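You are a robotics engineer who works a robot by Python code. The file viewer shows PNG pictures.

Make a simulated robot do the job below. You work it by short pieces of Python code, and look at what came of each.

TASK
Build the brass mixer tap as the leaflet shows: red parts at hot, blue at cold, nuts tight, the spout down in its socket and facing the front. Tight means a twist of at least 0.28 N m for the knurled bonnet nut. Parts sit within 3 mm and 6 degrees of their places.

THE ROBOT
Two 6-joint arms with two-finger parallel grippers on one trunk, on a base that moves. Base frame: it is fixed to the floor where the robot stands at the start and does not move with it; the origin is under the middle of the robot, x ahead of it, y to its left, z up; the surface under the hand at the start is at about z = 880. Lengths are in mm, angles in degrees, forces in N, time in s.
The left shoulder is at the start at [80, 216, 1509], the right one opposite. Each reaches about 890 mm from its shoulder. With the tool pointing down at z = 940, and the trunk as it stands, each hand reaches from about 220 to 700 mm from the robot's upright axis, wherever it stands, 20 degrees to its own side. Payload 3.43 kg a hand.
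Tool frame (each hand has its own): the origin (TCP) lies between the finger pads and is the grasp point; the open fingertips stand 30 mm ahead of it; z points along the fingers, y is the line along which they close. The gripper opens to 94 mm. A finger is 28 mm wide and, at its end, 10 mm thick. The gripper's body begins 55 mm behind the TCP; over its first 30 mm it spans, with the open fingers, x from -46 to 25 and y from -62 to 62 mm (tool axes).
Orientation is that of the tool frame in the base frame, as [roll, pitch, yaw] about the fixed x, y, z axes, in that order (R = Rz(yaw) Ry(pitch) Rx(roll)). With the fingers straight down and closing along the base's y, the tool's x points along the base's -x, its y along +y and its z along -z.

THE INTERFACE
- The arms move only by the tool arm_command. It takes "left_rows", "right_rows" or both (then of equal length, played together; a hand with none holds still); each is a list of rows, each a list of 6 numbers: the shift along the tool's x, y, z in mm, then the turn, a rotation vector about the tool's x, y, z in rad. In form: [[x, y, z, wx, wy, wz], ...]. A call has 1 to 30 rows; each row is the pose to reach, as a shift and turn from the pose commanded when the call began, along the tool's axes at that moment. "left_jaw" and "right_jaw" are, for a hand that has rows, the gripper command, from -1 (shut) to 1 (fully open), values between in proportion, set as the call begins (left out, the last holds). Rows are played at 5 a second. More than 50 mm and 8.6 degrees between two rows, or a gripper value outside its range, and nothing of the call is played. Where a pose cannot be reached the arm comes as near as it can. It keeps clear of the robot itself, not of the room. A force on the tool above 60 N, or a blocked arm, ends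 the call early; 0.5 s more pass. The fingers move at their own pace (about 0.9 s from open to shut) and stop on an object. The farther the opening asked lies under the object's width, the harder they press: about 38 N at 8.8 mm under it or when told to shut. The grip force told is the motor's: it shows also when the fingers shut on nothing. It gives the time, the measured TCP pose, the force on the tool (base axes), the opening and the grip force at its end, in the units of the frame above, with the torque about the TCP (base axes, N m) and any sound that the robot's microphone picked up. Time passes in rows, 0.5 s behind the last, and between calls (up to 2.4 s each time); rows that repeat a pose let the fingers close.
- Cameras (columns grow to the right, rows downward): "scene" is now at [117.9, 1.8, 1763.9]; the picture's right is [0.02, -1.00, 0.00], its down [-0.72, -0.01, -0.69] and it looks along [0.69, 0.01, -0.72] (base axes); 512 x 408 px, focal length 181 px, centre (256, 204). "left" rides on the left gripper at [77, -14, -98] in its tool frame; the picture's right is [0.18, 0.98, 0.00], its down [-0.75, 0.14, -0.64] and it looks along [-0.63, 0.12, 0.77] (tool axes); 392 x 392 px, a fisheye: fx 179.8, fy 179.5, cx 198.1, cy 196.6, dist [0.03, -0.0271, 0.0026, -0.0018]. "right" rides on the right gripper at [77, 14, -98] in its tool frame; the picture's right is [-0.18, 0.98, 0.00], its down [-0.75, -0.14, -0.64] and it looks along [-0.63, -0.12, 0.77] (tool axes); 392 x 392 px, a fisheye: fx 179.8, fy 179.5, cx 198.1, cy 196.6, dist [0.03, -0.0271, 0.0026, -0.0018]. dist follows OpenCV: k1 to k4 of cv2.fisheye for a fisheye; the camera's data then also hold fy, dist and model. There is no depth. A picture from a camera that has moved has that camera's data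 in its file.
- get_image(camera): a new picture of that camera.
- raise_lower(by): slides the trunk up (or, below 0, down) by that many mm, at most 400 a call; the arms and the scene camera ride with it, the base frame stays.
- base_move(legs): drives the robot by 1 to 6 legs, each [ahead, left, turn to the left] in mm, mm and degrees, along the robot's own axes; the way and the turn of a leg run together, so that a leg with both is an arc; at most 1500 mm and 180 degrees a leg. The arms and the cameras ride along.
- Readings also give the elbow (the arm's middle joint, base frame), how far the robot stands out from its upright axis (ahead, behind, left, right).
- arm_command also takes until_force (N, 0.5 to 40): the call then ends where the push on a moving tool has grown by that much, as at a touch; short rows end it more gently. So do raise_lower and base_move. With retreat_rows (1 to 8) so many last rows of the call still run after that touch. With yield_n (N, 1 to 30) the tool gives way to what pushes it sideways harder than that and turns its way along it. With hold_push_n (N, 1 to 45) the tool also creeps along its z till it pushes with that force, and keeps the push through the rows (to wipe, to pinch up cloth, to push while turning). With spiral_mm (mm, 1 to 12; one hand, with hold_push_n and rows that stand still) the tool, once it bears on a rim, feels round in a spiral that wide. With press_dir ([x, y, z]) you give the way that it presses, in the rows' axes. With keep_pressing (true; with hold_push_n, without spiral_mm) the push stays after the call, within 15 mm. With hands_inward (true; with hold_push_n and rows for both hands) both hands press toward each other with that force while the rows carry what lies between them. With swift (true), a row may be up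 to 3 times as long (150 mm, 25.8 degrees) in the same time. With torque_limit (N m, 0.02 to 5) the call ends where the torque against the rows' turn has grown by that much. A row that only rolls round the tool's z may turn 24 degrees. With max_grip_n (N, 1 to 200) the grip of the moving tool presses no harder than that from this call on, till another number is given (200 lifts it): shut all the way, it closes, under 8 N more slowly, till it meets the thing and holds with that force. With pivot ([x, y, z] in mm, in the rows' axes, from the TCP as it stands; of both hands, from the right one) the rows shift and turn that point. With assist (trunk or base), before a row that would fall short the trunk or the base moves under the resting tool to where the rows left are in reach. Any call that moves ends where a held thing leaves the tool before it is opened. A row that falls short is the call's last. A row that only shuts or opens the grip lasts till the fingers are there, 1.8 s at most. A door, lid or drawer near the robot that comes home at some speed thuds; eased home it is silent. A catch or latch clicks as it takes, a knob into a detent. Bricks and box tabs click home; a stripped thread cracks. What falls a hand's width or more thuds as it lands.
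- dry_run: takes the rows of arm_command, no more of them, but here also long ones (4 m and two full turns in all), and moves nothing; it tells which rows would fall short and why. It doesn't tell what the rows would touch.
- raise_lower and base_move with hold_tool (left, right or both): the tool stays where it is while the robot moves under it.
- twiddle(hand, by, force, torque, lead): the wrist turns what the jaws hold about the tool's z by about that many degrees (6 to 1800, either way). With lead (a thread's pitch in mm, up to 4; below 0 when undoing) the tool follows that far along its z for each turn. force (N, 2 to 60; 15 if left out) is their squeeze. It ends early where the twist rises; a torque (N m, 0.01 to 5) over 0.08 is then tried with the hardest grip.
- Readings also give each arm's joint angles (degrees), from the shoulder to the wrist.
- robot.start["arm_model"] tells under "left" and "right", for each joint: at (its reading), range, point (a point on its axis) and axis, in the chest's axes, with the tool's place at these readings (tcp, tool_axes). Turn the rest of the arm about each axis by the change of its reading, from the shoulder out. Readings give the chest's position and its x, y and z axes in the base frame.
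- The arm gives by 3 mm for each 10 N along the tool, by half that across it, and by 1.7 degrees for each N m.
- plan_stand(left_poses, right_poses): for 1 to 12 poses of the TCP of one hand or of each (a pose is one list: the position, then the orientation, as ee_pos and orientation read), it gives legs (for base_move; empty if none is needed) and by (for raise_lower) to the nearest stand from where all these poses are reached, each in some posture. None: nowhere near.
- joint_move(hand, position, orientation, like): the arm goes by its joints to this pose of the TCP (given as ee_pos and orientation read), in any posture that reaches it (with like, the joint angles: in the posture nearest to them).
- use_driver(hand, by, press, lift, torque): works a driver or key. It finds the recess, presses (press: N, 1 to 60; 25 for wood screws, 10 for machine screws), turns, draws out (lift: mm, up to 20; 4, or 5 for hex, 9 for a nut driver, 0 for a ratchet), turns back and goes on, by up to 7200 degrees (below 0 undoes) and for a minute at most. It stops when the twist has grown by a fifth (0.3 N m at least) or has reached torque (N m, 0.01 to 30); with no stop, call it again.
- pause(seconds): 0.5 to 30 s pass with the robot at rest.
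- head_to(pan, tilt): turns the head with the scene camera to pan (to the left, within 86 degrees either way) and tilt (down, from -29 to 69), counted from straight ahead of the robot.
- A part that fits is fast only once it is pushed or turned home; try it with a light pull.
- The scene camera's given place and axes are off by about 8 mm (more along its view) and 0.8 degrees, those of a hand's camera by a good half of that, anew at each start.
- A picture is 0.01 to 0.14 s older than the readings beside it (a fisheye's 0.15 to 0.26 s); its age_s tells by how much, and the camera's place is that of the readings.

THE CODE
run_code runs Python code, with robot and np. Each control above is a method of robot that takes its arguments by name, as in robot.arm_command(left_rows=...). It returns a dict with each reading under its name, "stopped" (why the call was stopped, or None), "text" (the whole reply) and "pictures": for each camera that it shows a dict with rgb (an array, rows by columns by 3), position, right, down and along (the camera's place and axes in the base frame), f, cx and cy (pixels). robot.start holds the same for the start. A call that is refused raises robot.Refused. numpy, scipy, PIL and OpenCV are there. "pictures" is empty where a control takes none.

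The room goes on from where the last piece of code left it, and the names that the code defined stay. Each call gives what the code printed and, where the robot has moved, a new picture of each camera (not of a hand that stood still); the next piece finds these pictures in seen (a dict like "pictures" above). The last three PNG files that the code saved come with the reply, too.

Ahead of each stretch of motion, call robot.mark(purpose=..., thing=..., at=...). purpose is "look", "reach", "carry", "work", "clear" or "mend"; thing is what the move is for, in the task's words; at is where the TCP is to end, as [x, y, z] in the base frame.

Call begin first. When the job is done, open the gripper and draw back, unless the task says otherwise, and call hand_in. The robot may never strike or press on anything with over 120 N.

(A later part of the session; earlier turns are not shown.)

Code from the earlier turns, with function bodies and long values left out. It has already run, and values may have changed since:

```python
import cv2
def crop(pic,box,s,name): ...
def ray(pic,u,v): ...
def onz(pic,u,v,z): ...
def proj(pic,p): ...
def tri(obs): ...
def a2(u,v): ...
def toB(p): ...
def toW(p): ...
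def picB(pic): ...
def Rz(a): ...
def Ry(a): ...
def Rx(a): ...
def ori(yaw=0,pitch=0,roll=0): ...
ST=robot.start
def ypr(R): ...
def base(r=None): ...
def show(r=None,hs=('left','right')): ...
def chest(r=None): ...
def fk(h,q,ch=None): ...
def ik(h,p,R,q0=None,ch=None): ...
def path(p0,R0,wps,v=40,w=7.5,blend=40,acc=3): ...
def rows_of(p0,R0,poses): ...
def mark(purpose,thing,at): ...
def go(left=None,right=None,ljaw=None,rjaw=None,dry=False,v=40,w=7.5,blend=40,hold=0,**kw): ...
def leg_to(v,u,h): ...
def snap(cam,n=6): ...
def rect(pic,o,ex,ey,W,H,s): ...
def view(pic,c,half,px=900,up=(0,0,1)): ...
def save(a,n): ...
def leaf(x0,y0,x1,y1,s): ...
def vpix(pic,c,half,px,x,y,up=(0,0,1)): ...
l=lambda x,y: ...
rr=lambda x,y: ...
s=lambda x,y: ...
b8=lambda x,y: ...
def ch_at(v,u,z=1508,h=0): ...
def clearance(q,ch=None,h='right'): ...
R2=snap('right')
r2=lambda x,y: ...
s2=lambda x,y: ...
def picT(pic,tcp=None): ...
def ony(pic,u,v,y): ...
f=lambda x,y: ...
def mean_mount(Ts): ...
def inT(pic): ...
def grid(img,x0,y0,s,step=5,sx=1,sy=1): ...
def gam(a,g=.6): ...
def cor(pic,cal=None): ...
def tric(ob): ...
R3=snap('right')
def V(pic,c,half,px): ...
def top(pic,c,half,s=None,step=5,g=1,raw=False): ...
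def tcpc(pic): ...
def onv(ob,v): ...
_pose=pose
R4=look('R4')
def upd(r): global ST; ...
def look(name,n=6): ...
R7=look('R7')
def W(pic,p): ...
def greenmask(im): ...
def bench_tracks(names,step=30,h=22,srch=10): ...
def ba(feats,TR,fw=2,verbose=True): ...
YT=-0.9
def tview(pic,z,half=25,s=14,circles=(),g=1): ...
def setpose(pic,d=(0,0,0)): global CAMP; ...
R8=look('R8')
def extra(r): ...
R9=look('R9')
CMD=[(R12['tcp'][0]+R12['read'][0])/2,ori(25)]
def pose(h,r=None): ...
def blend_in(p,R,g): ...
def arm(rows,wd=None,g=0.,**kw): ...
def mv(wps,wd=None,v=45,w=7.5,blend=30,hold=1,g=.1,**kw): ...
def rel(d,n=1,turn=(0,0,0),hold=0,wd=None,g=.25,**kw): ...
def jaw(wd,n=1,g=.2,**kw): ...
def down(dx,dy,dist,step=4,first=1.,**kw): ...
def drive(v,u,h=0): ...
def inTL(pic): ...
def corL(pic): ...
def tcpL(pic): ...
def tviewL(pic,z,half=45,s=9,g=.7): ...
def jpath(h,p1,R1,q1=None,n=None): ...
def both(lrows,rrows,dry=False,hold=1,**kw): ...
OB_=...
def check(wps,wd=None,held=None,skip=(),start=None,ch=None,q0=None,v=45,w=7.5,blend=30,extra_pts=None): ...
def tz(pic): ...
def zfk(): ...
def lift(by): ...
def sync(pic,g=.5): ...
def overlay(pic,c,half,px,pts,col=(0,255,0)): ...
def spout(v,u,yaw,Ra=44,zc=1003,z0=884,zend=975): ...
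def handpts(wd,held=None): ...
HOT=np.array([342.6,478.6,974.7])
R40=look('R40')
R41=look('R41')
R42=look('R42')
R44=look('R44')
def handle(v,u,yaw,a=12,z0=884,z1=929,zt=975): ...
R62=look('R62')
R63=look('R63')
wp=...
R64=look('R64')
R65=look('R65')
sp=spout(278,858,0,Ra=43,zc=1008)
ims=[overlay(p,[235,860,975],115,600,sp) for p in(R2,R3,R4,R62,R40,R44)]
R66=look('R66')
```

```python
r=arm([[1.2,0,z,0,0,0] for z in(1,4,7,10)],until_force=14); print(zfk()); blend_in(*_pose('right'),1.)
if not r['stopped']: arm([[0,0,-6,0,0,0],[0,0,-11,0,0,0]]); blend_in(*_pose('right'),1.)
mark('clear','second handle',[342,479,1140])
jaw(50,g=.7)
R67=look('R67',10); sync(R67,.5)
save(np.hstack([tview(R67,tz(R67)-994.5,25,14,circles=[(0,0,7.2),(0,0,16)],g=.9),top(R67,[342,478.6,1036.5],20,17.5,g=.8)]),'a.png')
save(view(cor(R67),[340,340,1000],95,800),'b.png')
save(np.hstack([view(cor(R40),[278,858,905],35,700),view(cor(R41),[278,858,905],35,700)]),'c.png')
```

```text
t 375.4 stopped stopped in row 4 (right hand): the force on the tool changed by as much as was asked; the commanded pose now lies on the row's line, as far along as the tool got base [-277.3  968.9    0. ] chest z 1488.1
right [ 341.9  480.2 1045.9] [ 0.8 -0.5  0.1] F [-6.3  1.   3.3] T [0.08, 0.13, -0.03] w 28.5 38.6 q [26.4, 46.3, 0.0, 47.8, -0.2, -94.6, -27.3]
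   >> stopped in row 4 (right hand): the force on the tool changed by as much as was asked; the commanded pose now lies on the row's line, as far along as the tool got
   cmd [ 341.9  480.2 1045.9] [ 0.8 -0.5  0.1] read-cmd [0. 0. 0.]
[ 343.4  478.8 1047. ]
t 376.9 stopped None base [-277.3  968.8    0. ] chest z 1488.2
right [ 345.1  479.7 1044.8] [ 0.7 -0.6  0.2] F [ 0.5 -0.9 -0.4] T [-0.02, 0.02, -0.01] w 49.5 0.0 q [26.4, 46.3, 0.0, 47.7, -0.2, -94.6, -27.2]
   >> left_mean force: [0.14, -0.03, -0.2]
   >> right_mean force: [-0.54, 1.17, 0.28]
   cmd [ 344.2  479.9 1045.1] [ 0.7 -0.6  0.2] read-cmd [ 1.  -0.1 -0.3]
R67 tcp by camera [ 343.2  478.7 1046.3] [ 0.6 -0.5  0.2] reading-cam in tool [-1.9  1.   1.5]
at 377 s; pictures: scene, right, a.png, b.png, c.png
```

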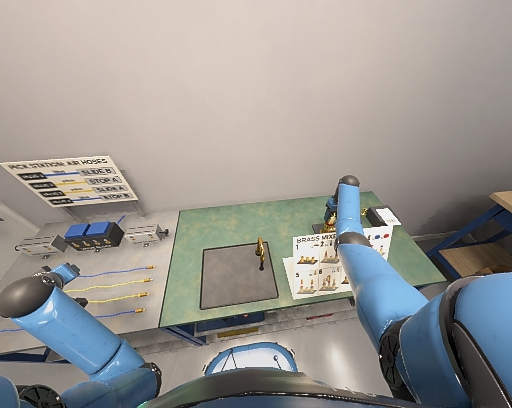

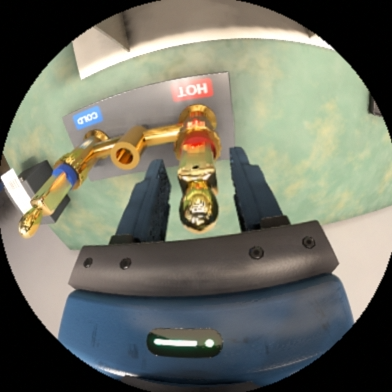

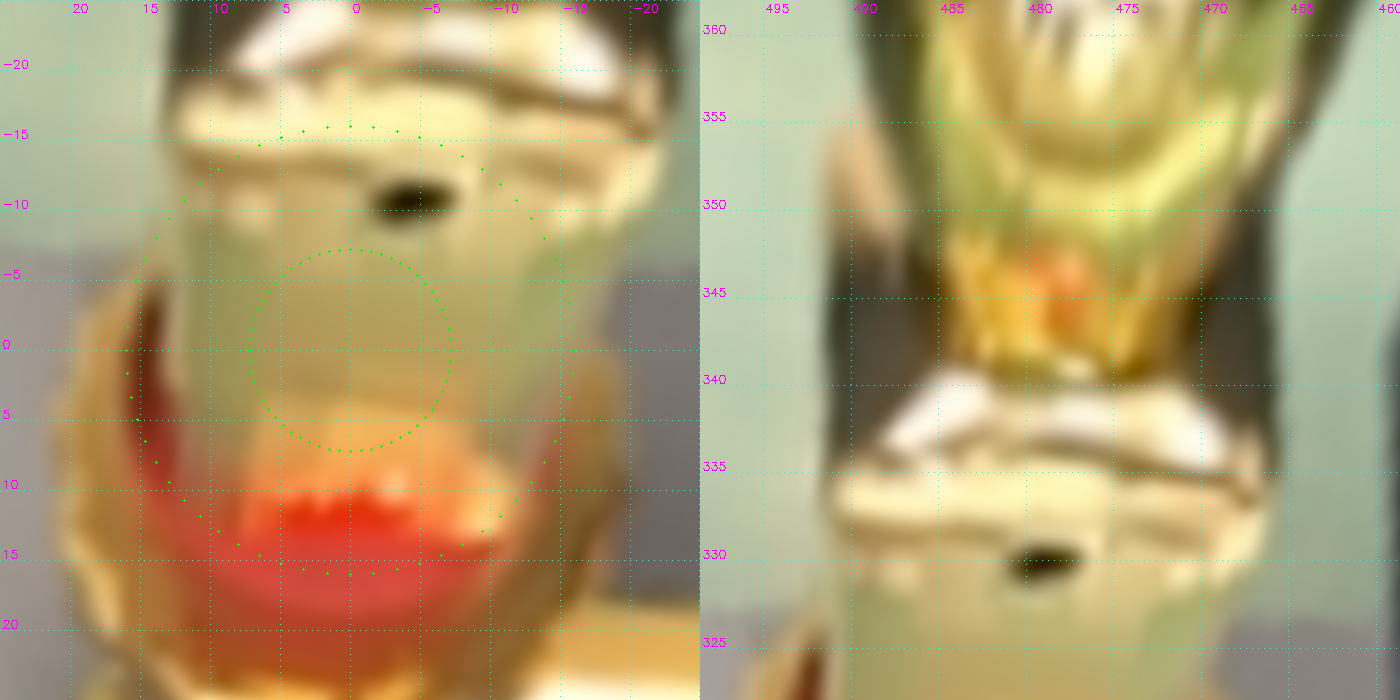

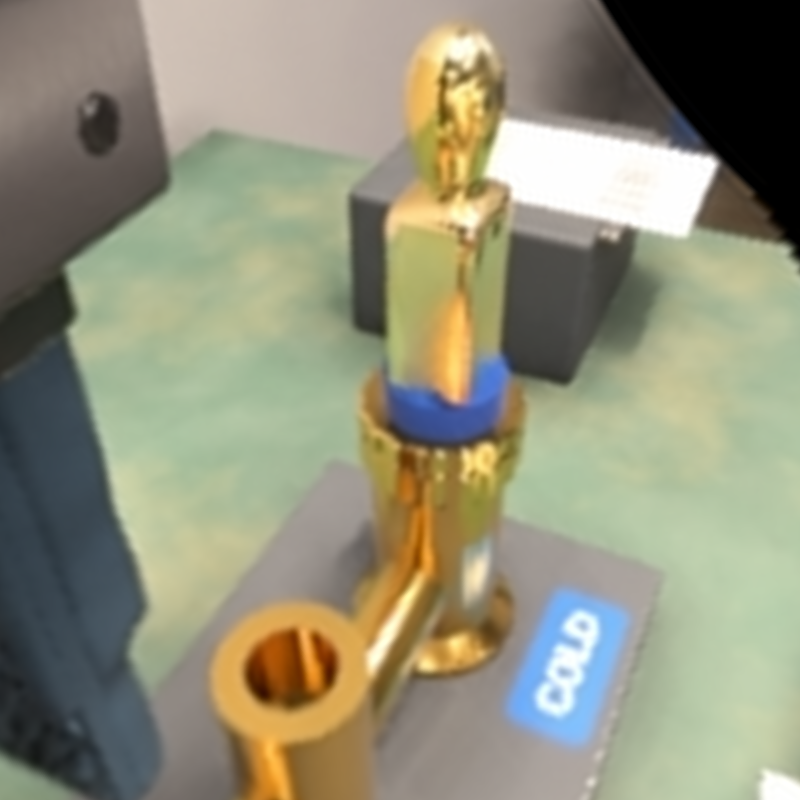

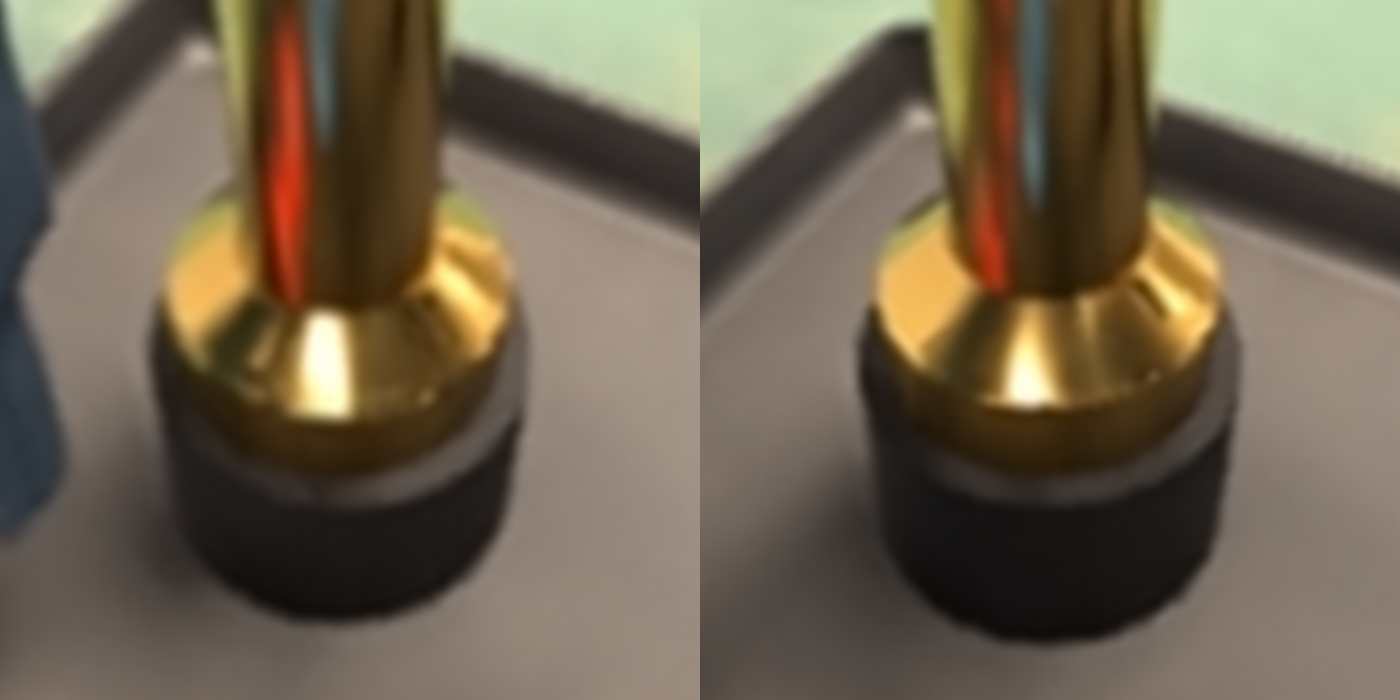

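```python
OB_['hothandle']=[342,479,17,1082]
mark('reach','spout',[277,857.5,1020])
wp=[([344,479.5,1140],ori(0,2)),([368,720,1108],ori(0,4)),([345,857.5,1098],ori(0,3)),([305,857.5,1050],ori(-.5))]
check(wp,blend=22); check([([277,857.5,1020],ori(-.5))],wd=36,start=(np.array([305,857.5,1050.]),ori(0))); go(right=wp,dry=True,v=45,blend=22)
assert check(wp,skip=('hothandle',),blend=22)
mv(wp,blend=22,hold=3,g=.3)
R68=look('R68')
save(np.hstack([overlay(R68,[255,858,980],90,800,spout(277,857.5,-.5,Ra=42.7,zc=1008)),top(R68,[250,858,884],80,5,10,g=.7)]),'a.png')
```

```text
rows 15 forearm clearance 46.0 ik err 0.0 wrist -111.0 elbow 51.0 roll -27.0 13.0 {'hot': 32, 'hotstem': 18, 'sp0': 19, 'sp1': 25, 'sp2': 34, 'sp3': 42, 'hotring': 25, 'hothandle': 7, 'easel': 36}
rows 3 forearm clearance 47.3 ik err 0.0 wrist -109.0 elbow 83.0 roll 12.0 13.0 {'sp0': 5, 'sp1': 5, 'sp2': 5, 'sp3': 5, 'sp4': 8, 'sp5': 18, 'sp6': 29, 'sp7': 32, 'sp8': 32}
15 every row is in reach
rows 15 forearm clearance 46.0 ik err 0.0 wrist -111.0 elbow 51.0 roll -27.0 13.0 {'hot': 32, 'hotstem': 18, 'sp0': 19, 'sp1': 25, 'sp2': 34, 'sp3': 42, 'hotring': 25, 'easel': 36}
t 380.6 stopped None base [-277.4  968.8    0. ] chest z 1488.2
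right [ 303.6  857.3 1046.6] [-0.5  0.6 -0.1] F [ 0.1 -0.1 -0.5] T [-0.04, -0.02, 0.01] w 49.5 0.1 q [-12.4, 26.8, 0.0, 82.5, -0.2, -108.7, 12.6]
   >> left_mean force: [-0.12, 0.2, -0.18]
   >> right_mean force: [-0.27, 0.11, 0.05]
   cmd [ 304.6  857.4 1048.9] [-0.5  0.2 -0. ] read-cmd [-1.  -0.2 -2.3]
R68 tcp by camera [ 302.8  856.8 1046.6] [-0.5  0.7  0. ] reading-cam in tool [-0.8  0.4 -0. ]
at 381 s; pictures: scene, right, a.png
```

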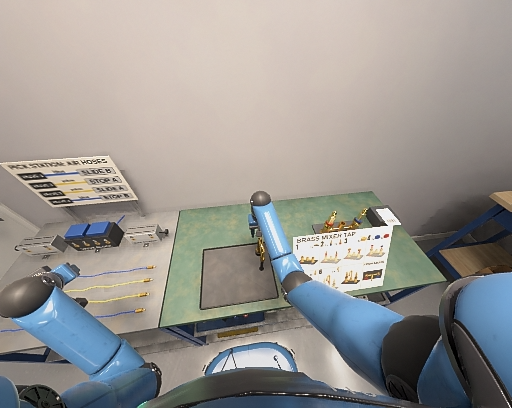

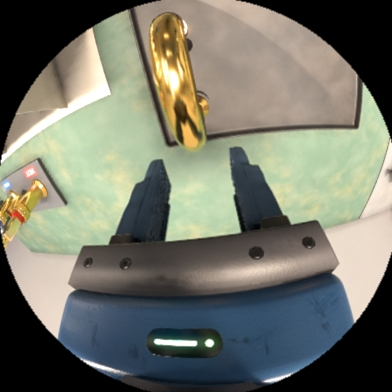

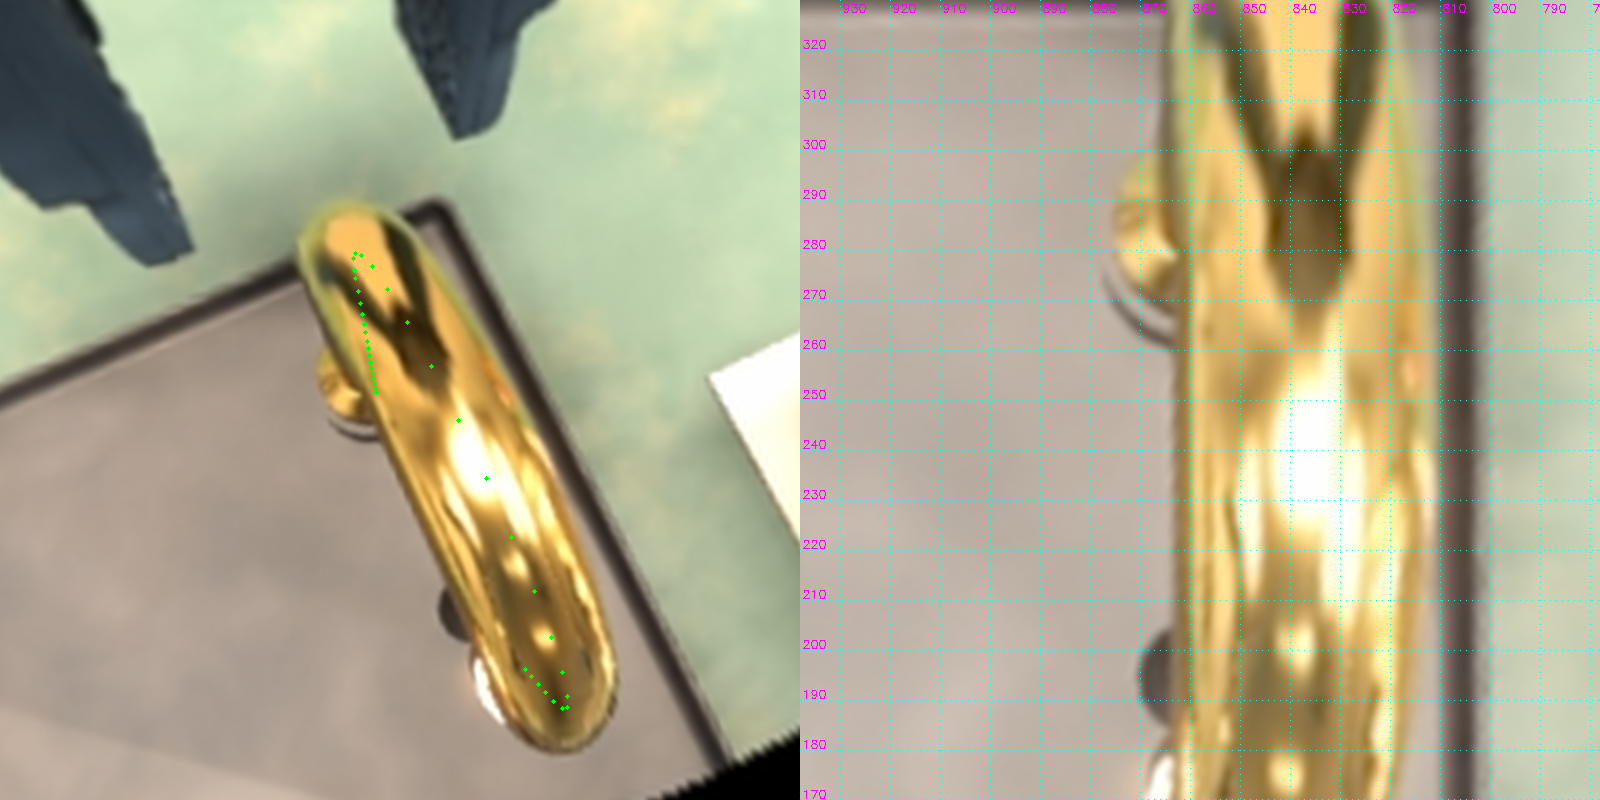

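```python
sync(R68,.6)
mv([([277.3,857.9,1021],ori(-.7))],wd=36,v=20,hold=2,g=.3)
R69=look('R69')
save(np.hstack([overlay(R69,[255,858,1000],90,800,spout(277,857.5,-.5,Ra=42.7,zc=1008)),tview(R69,tz(R69)-908,40,10,circles=[(0,0,19),(0,0,17)],g=.7)]),'a.png')
```

```text
t 382.1 stopped None base [-277.4  968.8    0. ] chest z 1488.2
right [ 279.2  858.5 1019.9] [-0.5  0.6 -0.1] F [ 0.2 -0.6  0.1] T [-0.03, 0.01, 0.01] w 35.6 0.1 q [-13.1, 21.9, 0.0, 85.2, -0.2, -106.5, 13.4]
   >> left_mean force: [-0.07, -0.06, -0.23]
   >> right_mean force: [0.0, -0.09, -0.53]
   cmd [ 277.9  858.1 1020.7] [-0.6  0.2 -0. ] read-cmd [ 1.3  0.4 -0.8]
R69 tcp by camera [ 278.1  858.9 1020. ] [-0.5  0.7 -0. ] reading-cam in tool [-1.1 -0.3  0.1]
at 382 s; pictures: scene, right, a.png
```

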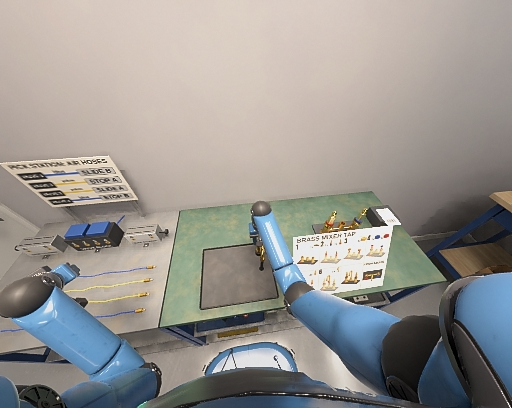

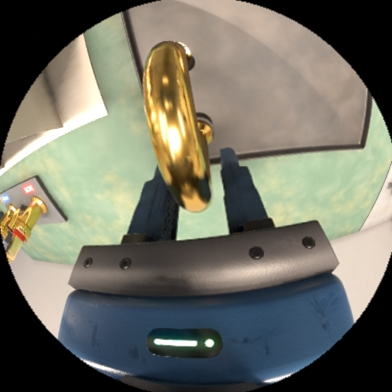

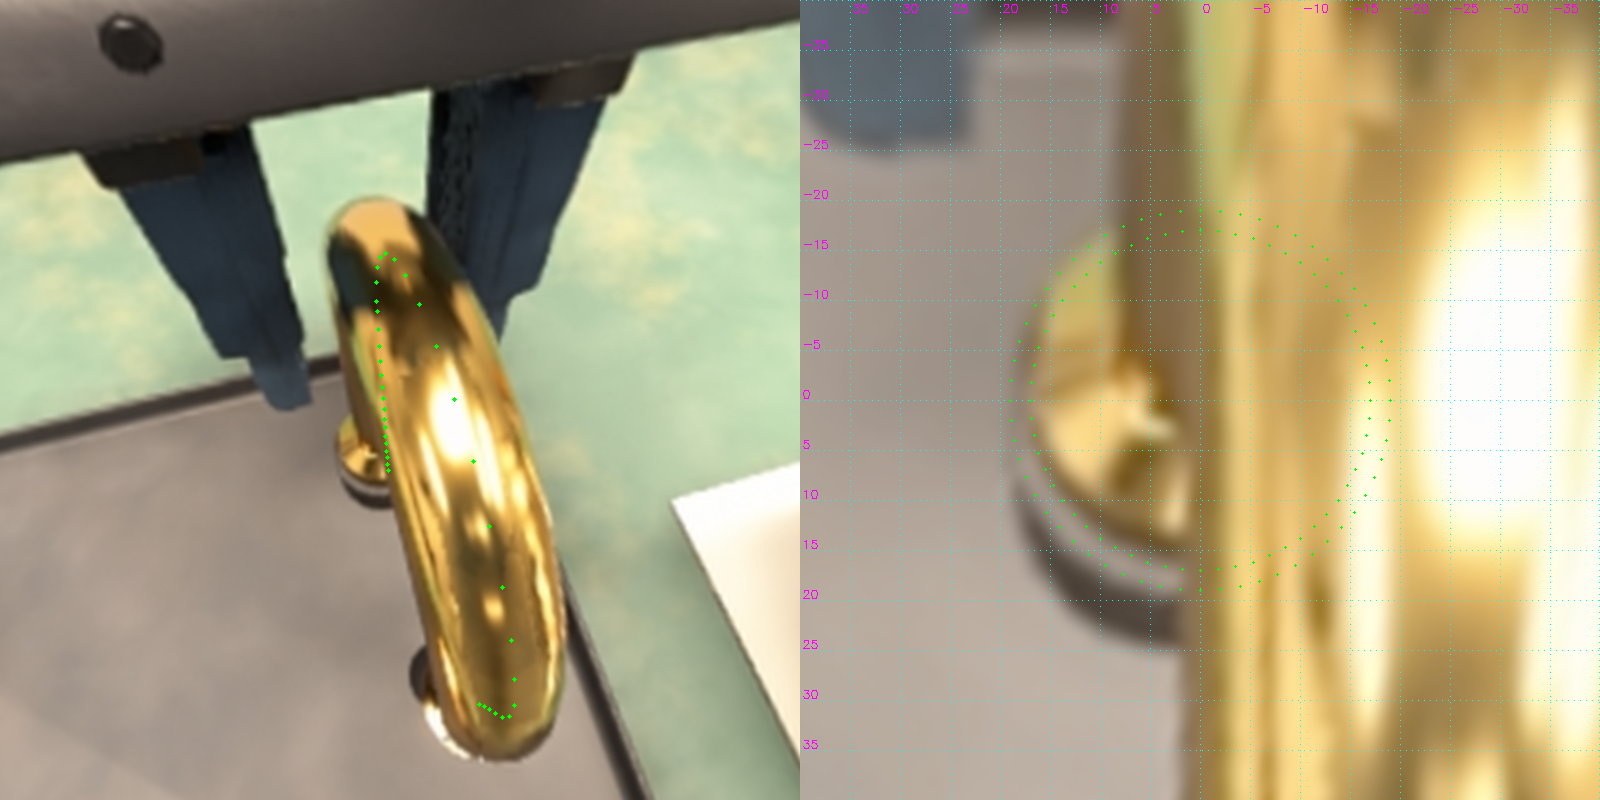

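```python
blend_in(*R69['tcp'],.5); CMD[1]=ori(-.5,.62,-.05)
rel([0,-.5,0],wd=0,hold=3)
assert 15<ST['right_grip_width']<23
R70=look('R70'); Z70=tz(R70)
for k in [k for k in OB_ if k.startswith('sp')]: del OB_[k]
OB_['holder']=[277.5,858,19,909]; OB_['post']=[193,859,9,976]
mark('carry','spout to its socket',[341,399,1082])
mv([(CMD[0]+[0,0,42],CMD[1])],v=14,hold=2,until_force=15)
R71=look('R71')
save(np.hstack([tview(R70,112,40,10,circles=[(0,0,19),(0,0,17)],g=.7),tview(R71,112,40,10,circles=[(0,0,17)],g=.7)]),'a.png')
S71=snap('scene'); L71=snap('left')
save(np.hstack([view(S71,[260,858,1000],130,700),view(corL(L71),[260,858,1000],130,700)]),'b.png')
SP=np.vstack([[[x+r_*np.cos(a),r_*np.sin(a),z] for a in np.arange(12)*np.pi/6] for x,r_,z in[(0,10,137),(0,17,112),(0,17,100),(85,12,48),(85,12,20),(80,12,-10)]+[(0,10,z) for z in(40,55,70,85)]])
wp=[([300,850,1110],ori(-.5,6)),([385,640,1165],ori(YT,7)),([392,490,1165],ori(YT,7)),([385,412,1165],ori(YT,6)),([341,399,1150],ori(YT,1)),([340,399,1115],ori(YT,.6))]
check(wp,extra_pts=SP,blend=25); go(right=wp,dry=True,v=40,blend=25)
```

```text
t 383.4 stopped None base [-277.4  968.8    0. ] chest z 1488.2
right [ 278.3  857.5 1019.4] [-0.4  0.3 -0.1] F [1.  0.7 1.6] T [-0.08, -0.01, 0.03] w 21.6 38.0 q [-13.0, 22.1, 0.0, 84.9, -0.2, -106.8, 13.3]
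   >> left_mean force: [0.02, 0.02, -0.14]
   >> right_mean force: [0.56, -0.41, -0.17]
   cmd [ 278.   857.9 1020.1] [-0.5  0.5 -0.1] read-cmd [ 0.2 -0.4 -0.7]
R70 tcp by camera [ 276.8  857.5 1020.6] [-0.5  0.3  0. ] reading-cam in tool [-1.4 -0.   1.2]
t 385.8 stopped None base [-277.4  968.8    0. ] chest z 1488.2
right [ 278.7  858.6 1061.3] [-0.5  0.4 -0. ] F [-0.3 -0.4 -2.7] T [-0.03, -0.02, 0.02] w 21.6 37.6 q [-13.1, 23.7, 0.0, 90.0, -0.1, -113.4, 13.4]
   >> left_mean force: [0.2, 0.09, 0.37]
   >> right_mean force: [0.04, 0.29, -2.59]
   cmd [ 278.1  857.9 1062. ] [-0.5  0.5 -0.1] read-cmd [ 0.6  0.6 -0.7]
R71 tcp by camera [ 277.5  858.3 1060.8] [-0.6  0.4 -0. ] reading-cam in tool [-1.2  0.3 -0.5]
rows 16 forearm clearance 54.8 ik err 3.5 wrist -115.0 elbow 43.0 roll -32.0 13.0 {'hot': 41, 'mid': 7, 'cold': 43, 'coldhandle': 41, 'hothandle': 26, 'holder': 18, 'post': 38, 'easel': 36}
18 right hand would fall short: row 4 (row 4: joint 5 at its end (1 is at the shoulder); short by 10.0 mm and 0.0 degrees; another posture of the arm reaches the last pose; with assist the robot looks for a place from which the rows are in reach)
at 386 s; pictures: scene, right, a.png, b.png
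```

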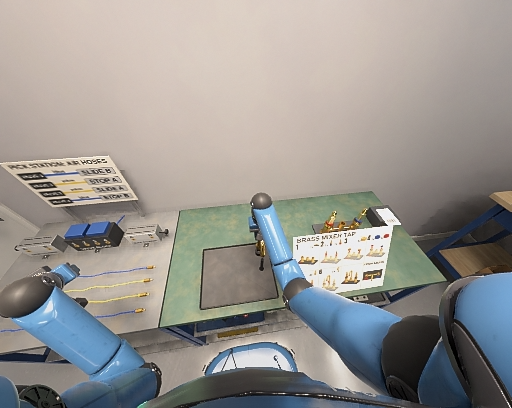

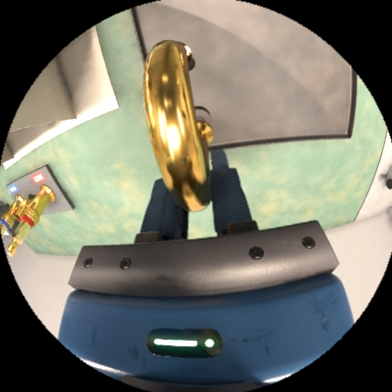

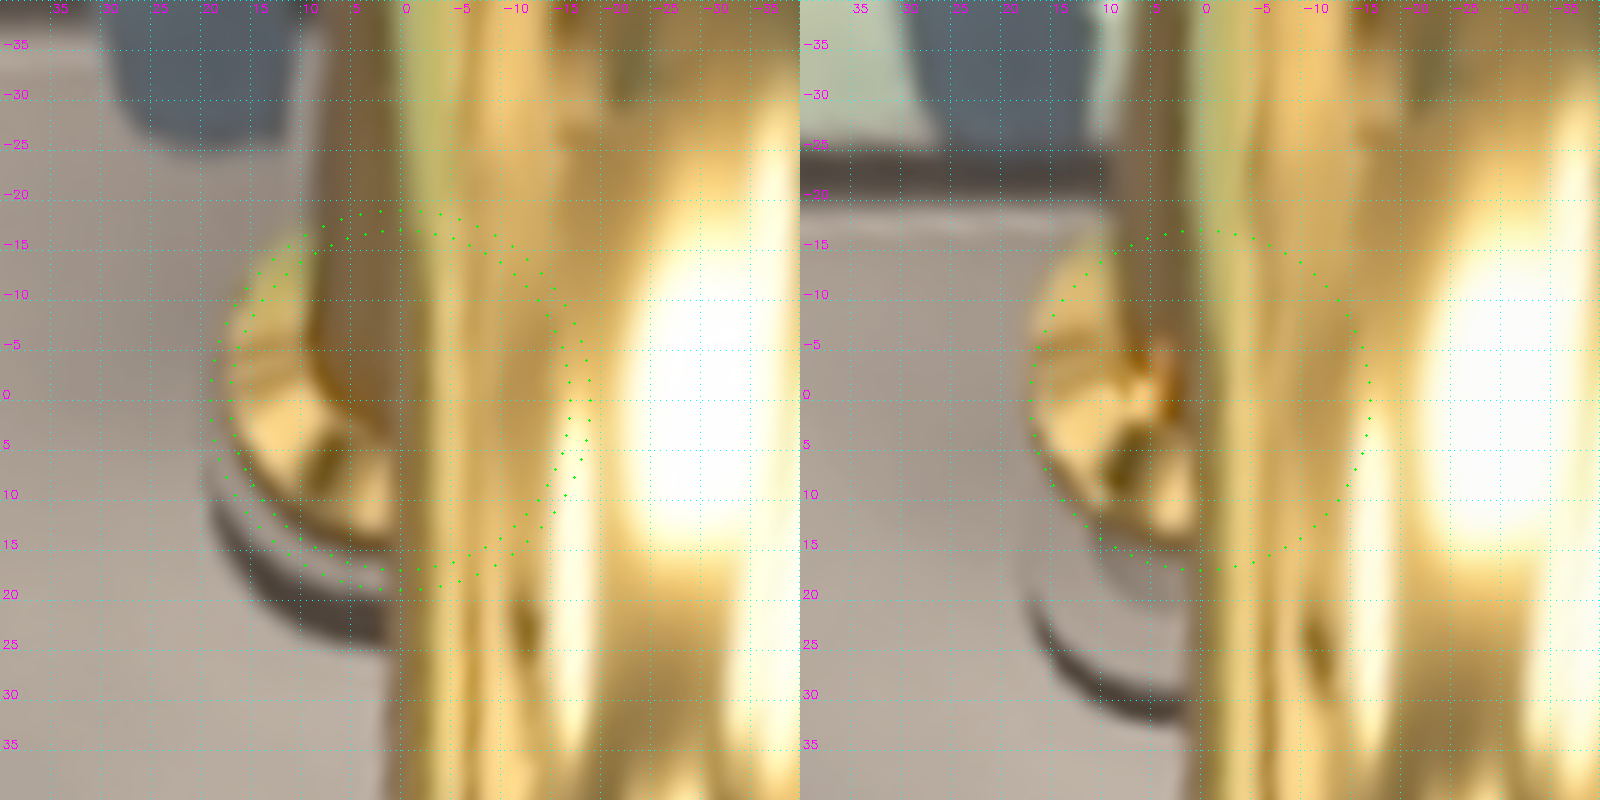

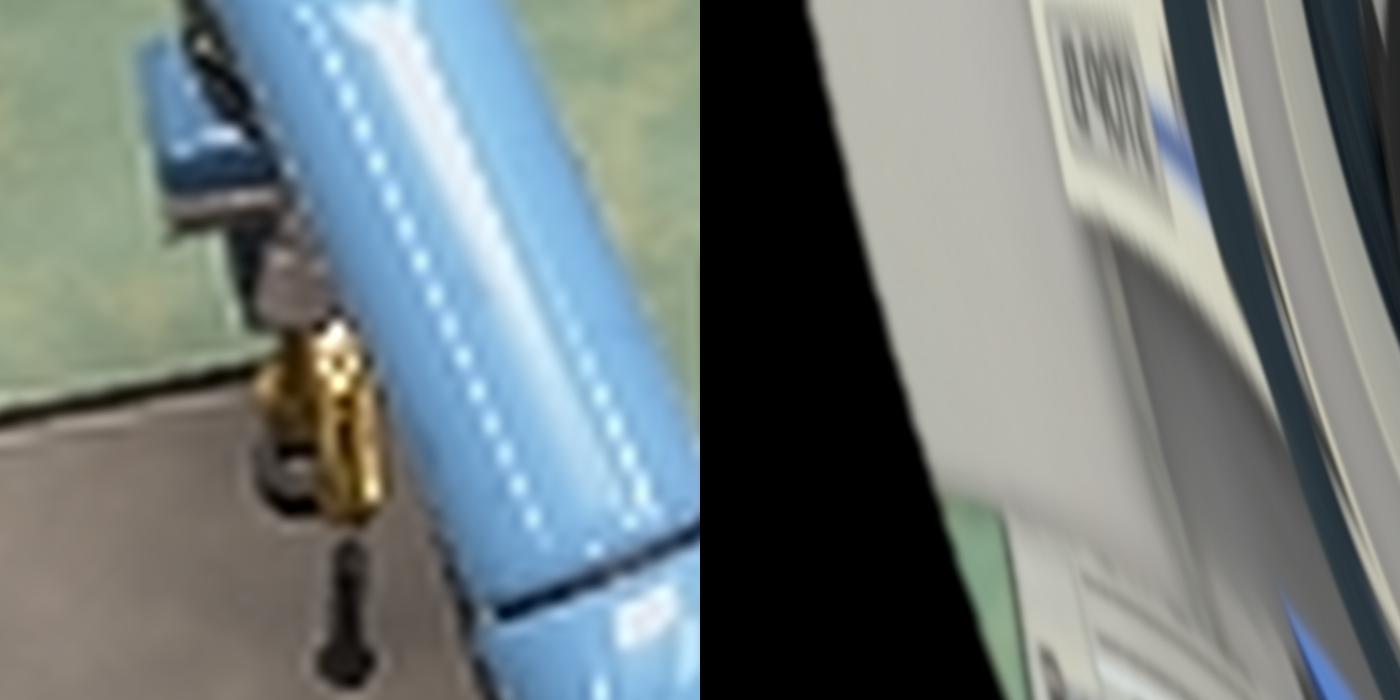

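```python
MID=np.array([341.0,399.2,970])
wp=[([325,850,1095],ori(-.5,4)),([385,640,1160],ori(YT,7)),([392,490,1165],ori(YT,7)),([385,412,1165],ori(YT,6)),([340,399,1150],ori(YT,1)),([338.8,399,1117],ori(YT,.6))]
check(wp,extra_pts=SP,blend=25,v=36); go(right=wp,dry=True,v=36,blend=25)
assert check(wp,extra_pts=SP,blend=25,v=36,skip=('mid',))
mv(wp,v=36,blend=25,hold=3,g=.2)
R72=look('R72',10)
save(np.hstack([tview(R72,112,40,10,circles=[(0,0,17)],g=.9),tview(R72,tz(R72)-970,40,10,circles=[(0,0,17),(0,0,10)],g=.9)]),'a.png')
save(top(R72,[341,420,984],110,5,10),'b.png')
```

```text
rows 19 forearm clearance 49.9 ik err 0.0 wrist -113.0 elbow 43.0 roll -32.0 13.0 {'hot': 42, 'mid': 9, 'cold': 44, 'coldhandle': 42, 'hothandle': 26, 'holder': 17, 'post': 38, 'easel': 34}
19 every row is in reach
rows 19 forearm clearance 49.9 ik err 0.0 wrist -113.0 elbow 43.0 roll -32.0 13.0 {'hot': 42, 'cold': 44, 'coldhandle': 42, 'hothandle': 26, 'holder': 17, 'post': 38, 'easel': 34}
t 391.1 stopped None base [-277.4  968.8    0. ] chest z 1488.2
right [ 339.2  399.  1116.8] [-0.7  0.3  0.1] F [ 0.8  0.2 -2.5] T [0.03, -0.07, -0.02] w 21.6 37.8 q [33.3, 55.2, 0.0, 43.3, 0.3, -98.2, -32.6]
   >> left_mean force: [-0.21, 0.01, -0.05]
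   >> right_mean force: [-0.09, -0.19, -2.31]
   cmd [ 338.9  399.  1117. ] [-0.9  0.5  0. ] read-cmd [ 0.3 -0.  -0.2]
R72 tcp by camera [ 336.4  398.4 1116.7] [-0.8  0.4  0.3] reading-cam in tool [-2.9  0.6 -0.1]
at 391 s; pictures: scene, right, a.png, b.png
```

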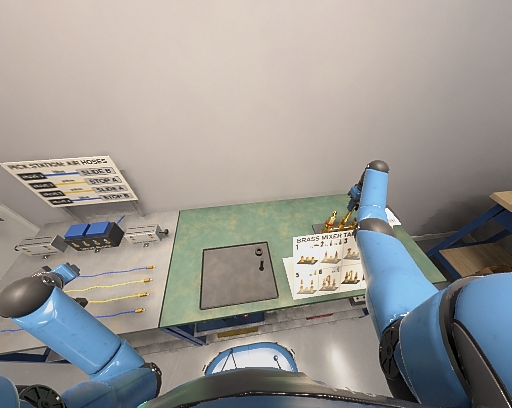

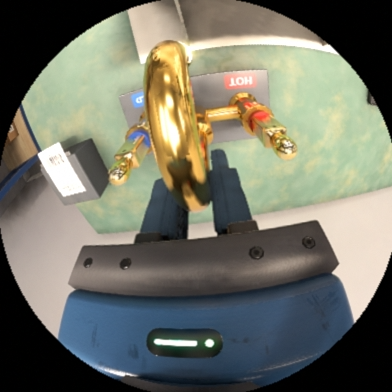

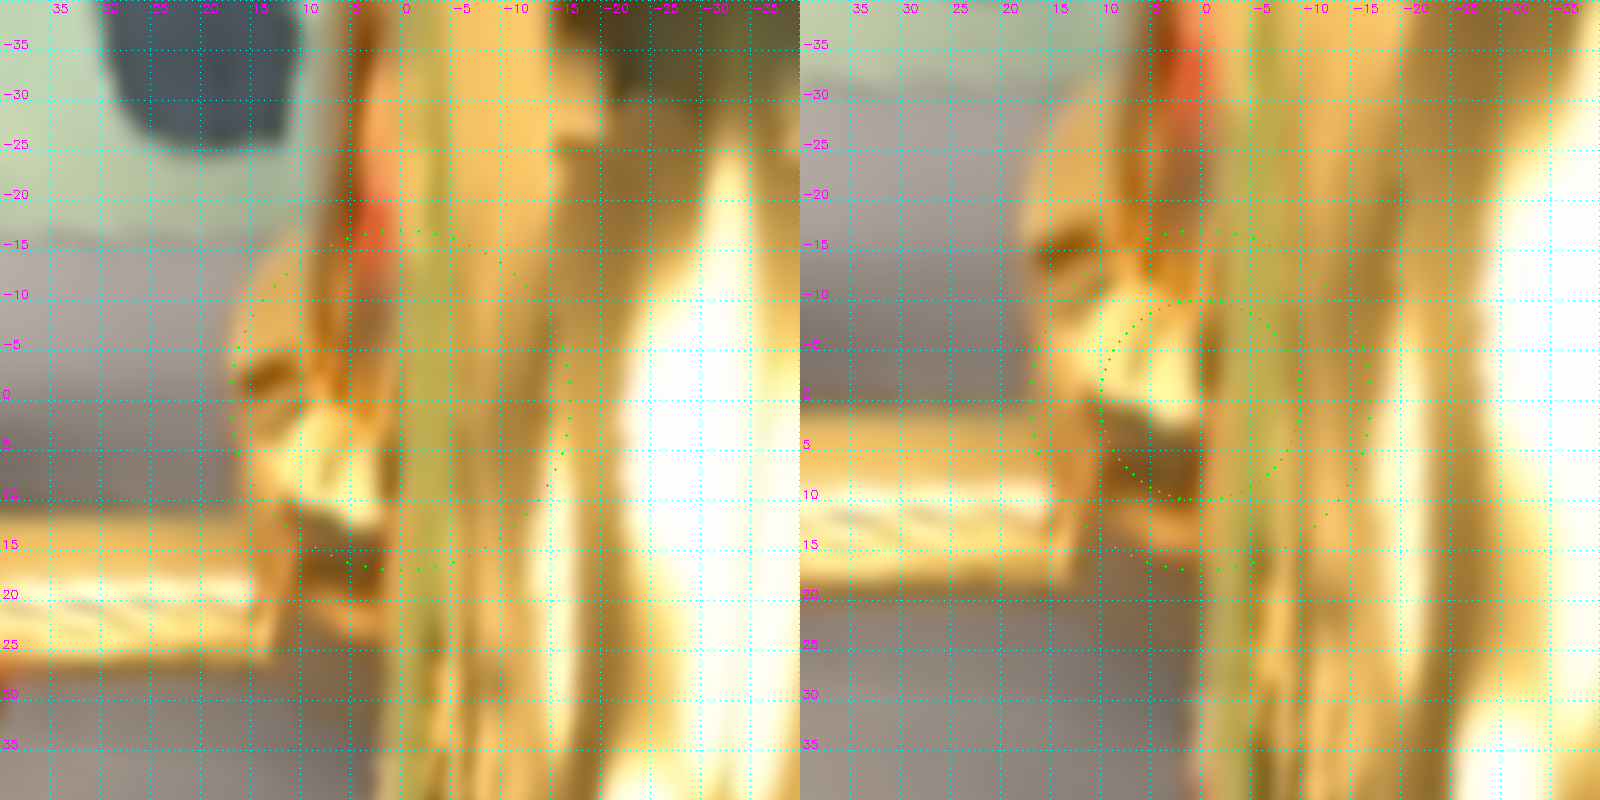

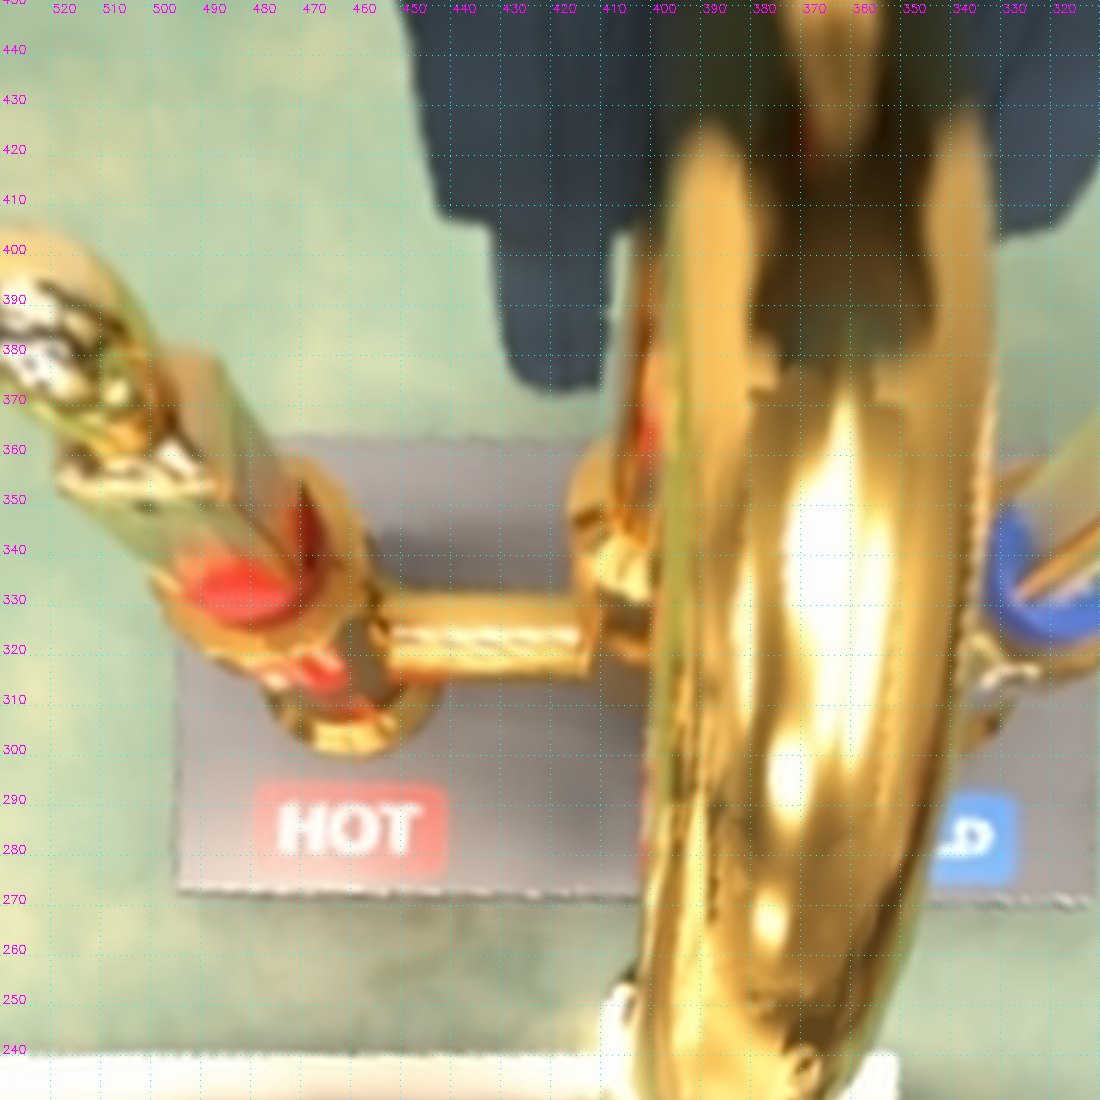

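```python
def lab(pic):
    im=top(pic,[293,480,887],42,3,None); f=im.astype(np.float32); return cv2.GaussianBlur(f[...,0]-f[...,1],(0,0),1.5)[75:190]
for ref in (R7,R8,R9,R42):
    a_,b_=lab(ref),lab(R72)
    cc,Wm=cv2.findTransformECC(a_,b_,np.eye(2,3,dtype=np.float32),cv2.MOTION_TRANSLATION)
    print(round(cc,2),'shift v,u',-Wm[1,2]/3,-Wm[0,2]/3)
save(np.hstack([top(p,[340,399,970],22,10) for p in(R7,R8,R9,R42)]),'a.png')
# heading of the arch in the tool, from its outline
TT=cor(inT(R72))
im=cv2.resize(R72['rgb'][20:230,110:250],None,fx=5,fy=5,interpolation=cv2.INTER_CUBIC); ims=[]
for yw in(-2,0,2):
    m=np.zeros(im.shape[:2],np.uint8); sph=np.array([[np.cos(a)*np.cos(b_),np.sin(a)*np.cos(b_),np.sin(b_)] for a in np.linspace(0,6.28,40) for b_ in np.linspace(-1.5,1.5,20)])*9.5
    for a in np.linspace(0,np.pi,50):
        rr_=42.7*(1-np.cos(a)); c=np.array([-0.3+rr_*np.cos(np.radians(yw)),-rr_*np.sin(np.radians(yw)),12-42.7*np.sin(a)])
        uv=(proj(TT,c+sph)-[110,20])*5; cv2.fillConvexPoly(m,cv2.convexHull(uv.astype(np.int32)),1)
    j=im.copy(); cv2.drawContours(j,cv2.findContours(m,0,1)[0],-1,(0,0,255),1); ims.append(j)
save(np.hstack(ims),'b.png')
```

```text
0.97 shift v,u -1.3934184 3.1740742
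0.77 shift v,u -1.154055 4.1762967
0.71 shift v,u -1.924184 4.829719
0.76 shift v,u -0.8878236 2.0772943
at 391 s; pictures: a.png
```

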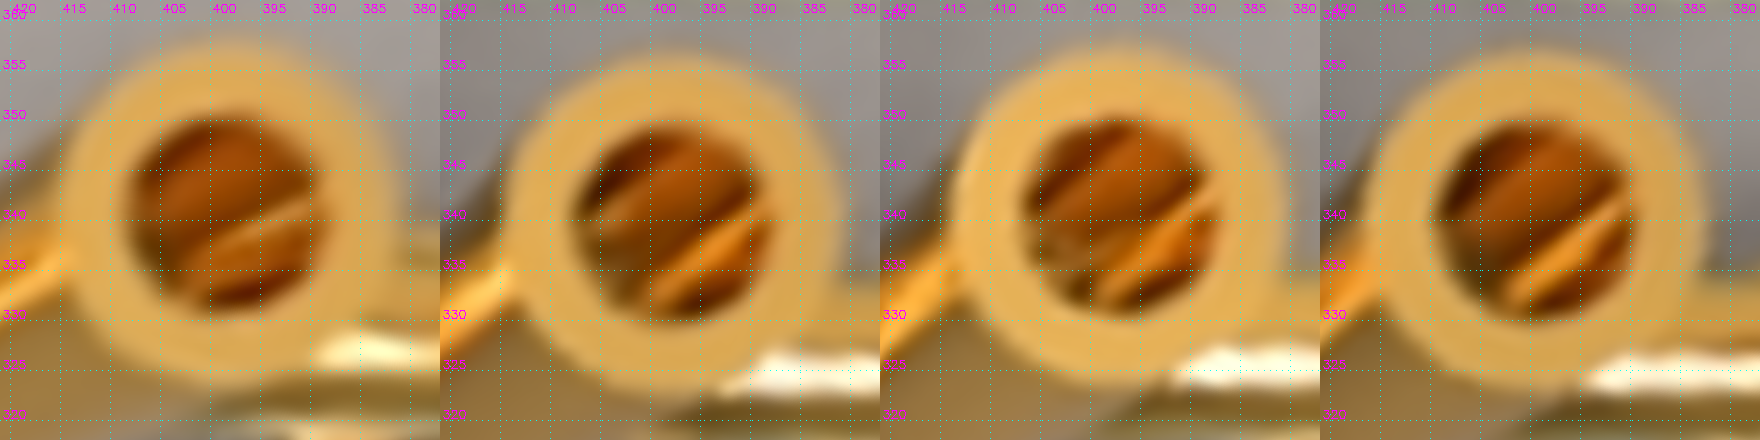

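View /workdir/runs/start0/b.png

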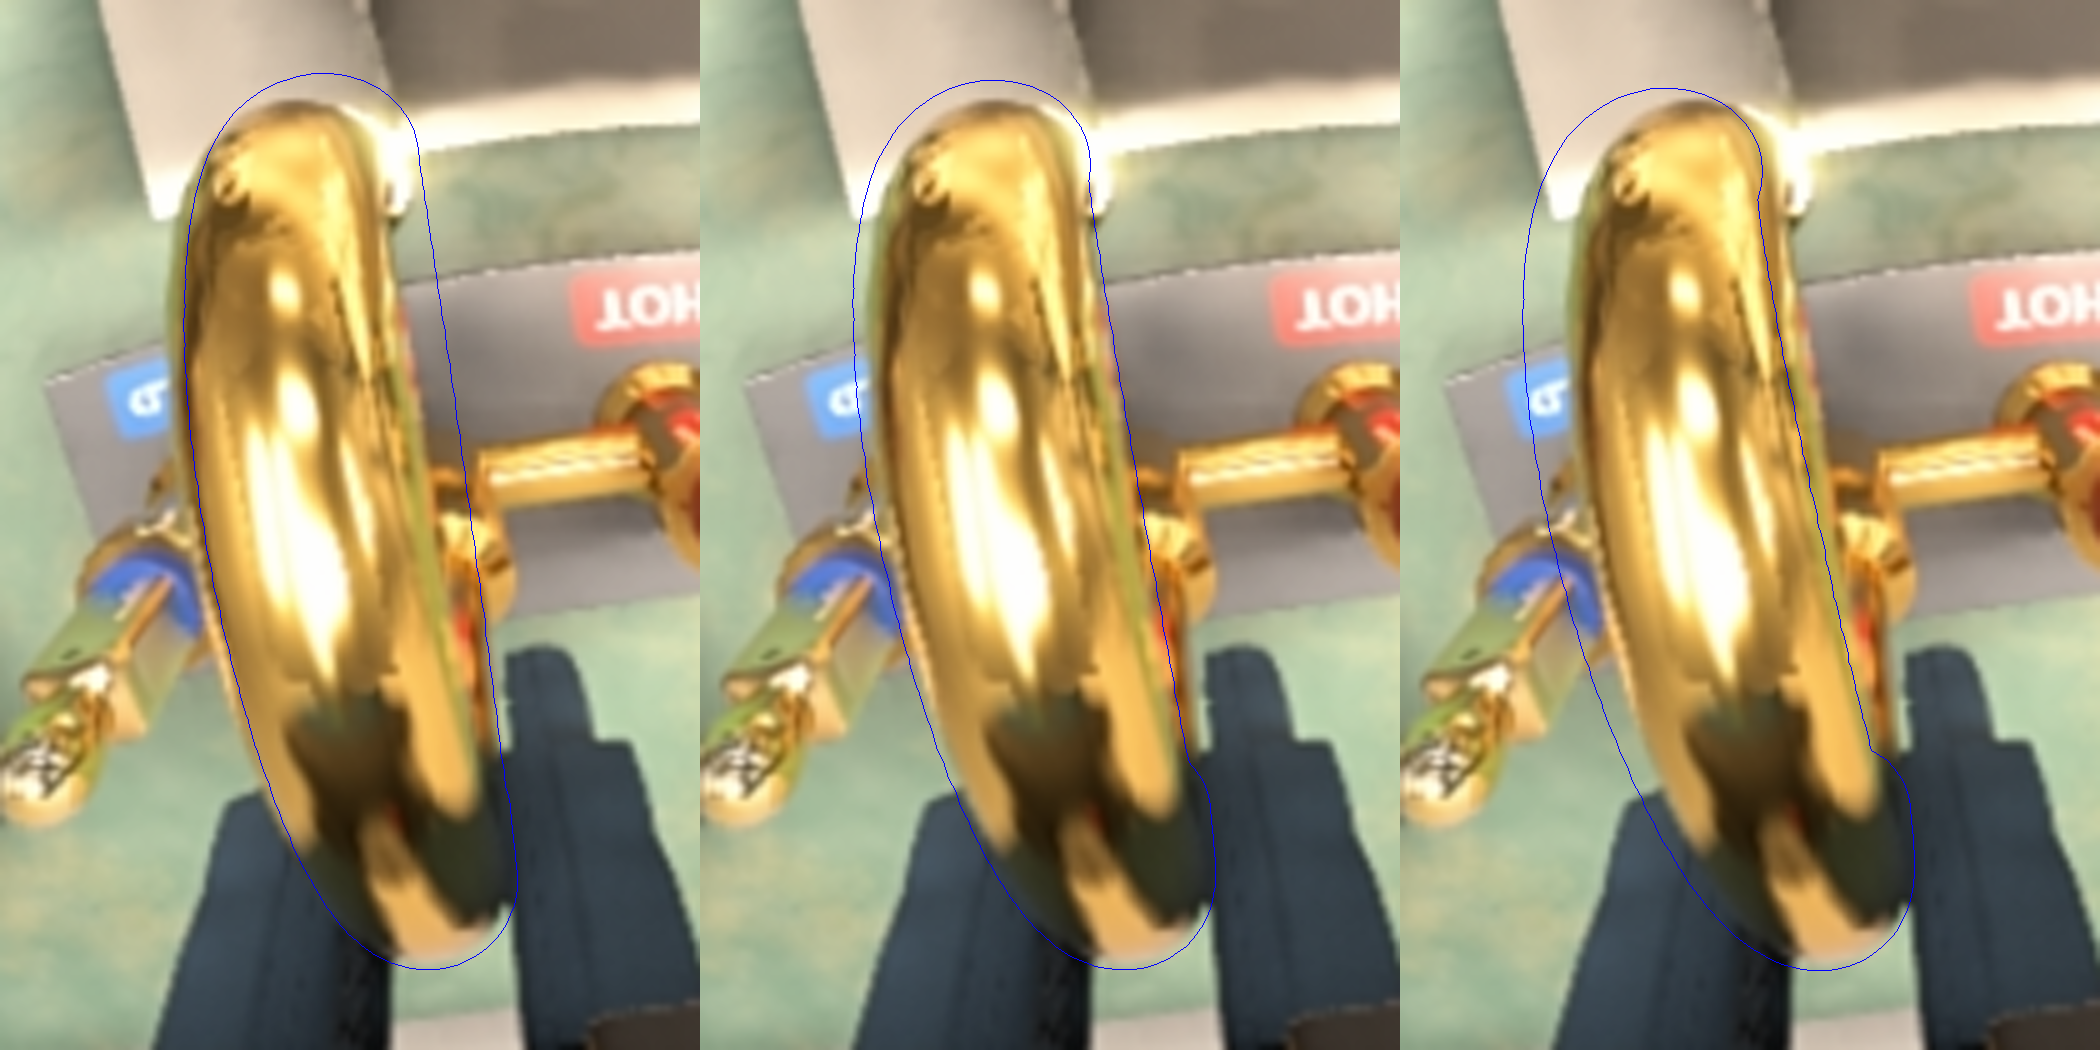

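```python
down(-0.7,-0.2,42,step=3.5,until_force=7); print(zfk())
R73=look('R73',10)
save(np.hstack([tview(R73,112,40,10,circles=[(0,0,17)],g=.9),tview(R73,tz(R73)-970,40,10,circles=[(0,0,17),(0,0,10)],g=.9)]),'a.png')
```

```text
t 394.3 stopped stopped in row 13 (right hand): the force on the tool changed by as much as was asked; the commanded pose now lies on the row's line, as far along as the tool got base [-277.3  968.8    0. ] chest z 1488.2
right [ 341.1  398.8 1080.8] [-0.8  0.1  0.1] F [ 0.7 -0.1  0.1] T [-0.09, 0.05, -0.01] w 21.6 38.3 q [33.1, 56.7, 0.0, 33.9, 0.2, -90.5, -32.5]
   >> stopped in row 13 (right hand): the force on the tool changed by as much as was asked; the commanded pose now lies on the row's line, as far along as the tool got
   cmd [ 341.1  398.8 1080.8] [-0.8  0.1  0.1] read-cmd [0. 0. 0.]
[ 340.6  398.8 1081.8]
R73 tcp by camera [ 339.6  397.7 1081.7] [-0.9  0.1  0.2] reading-cam in tool [-1.5  1.1  1. ]
at 394 s; pictures: scene, right, a.png
```

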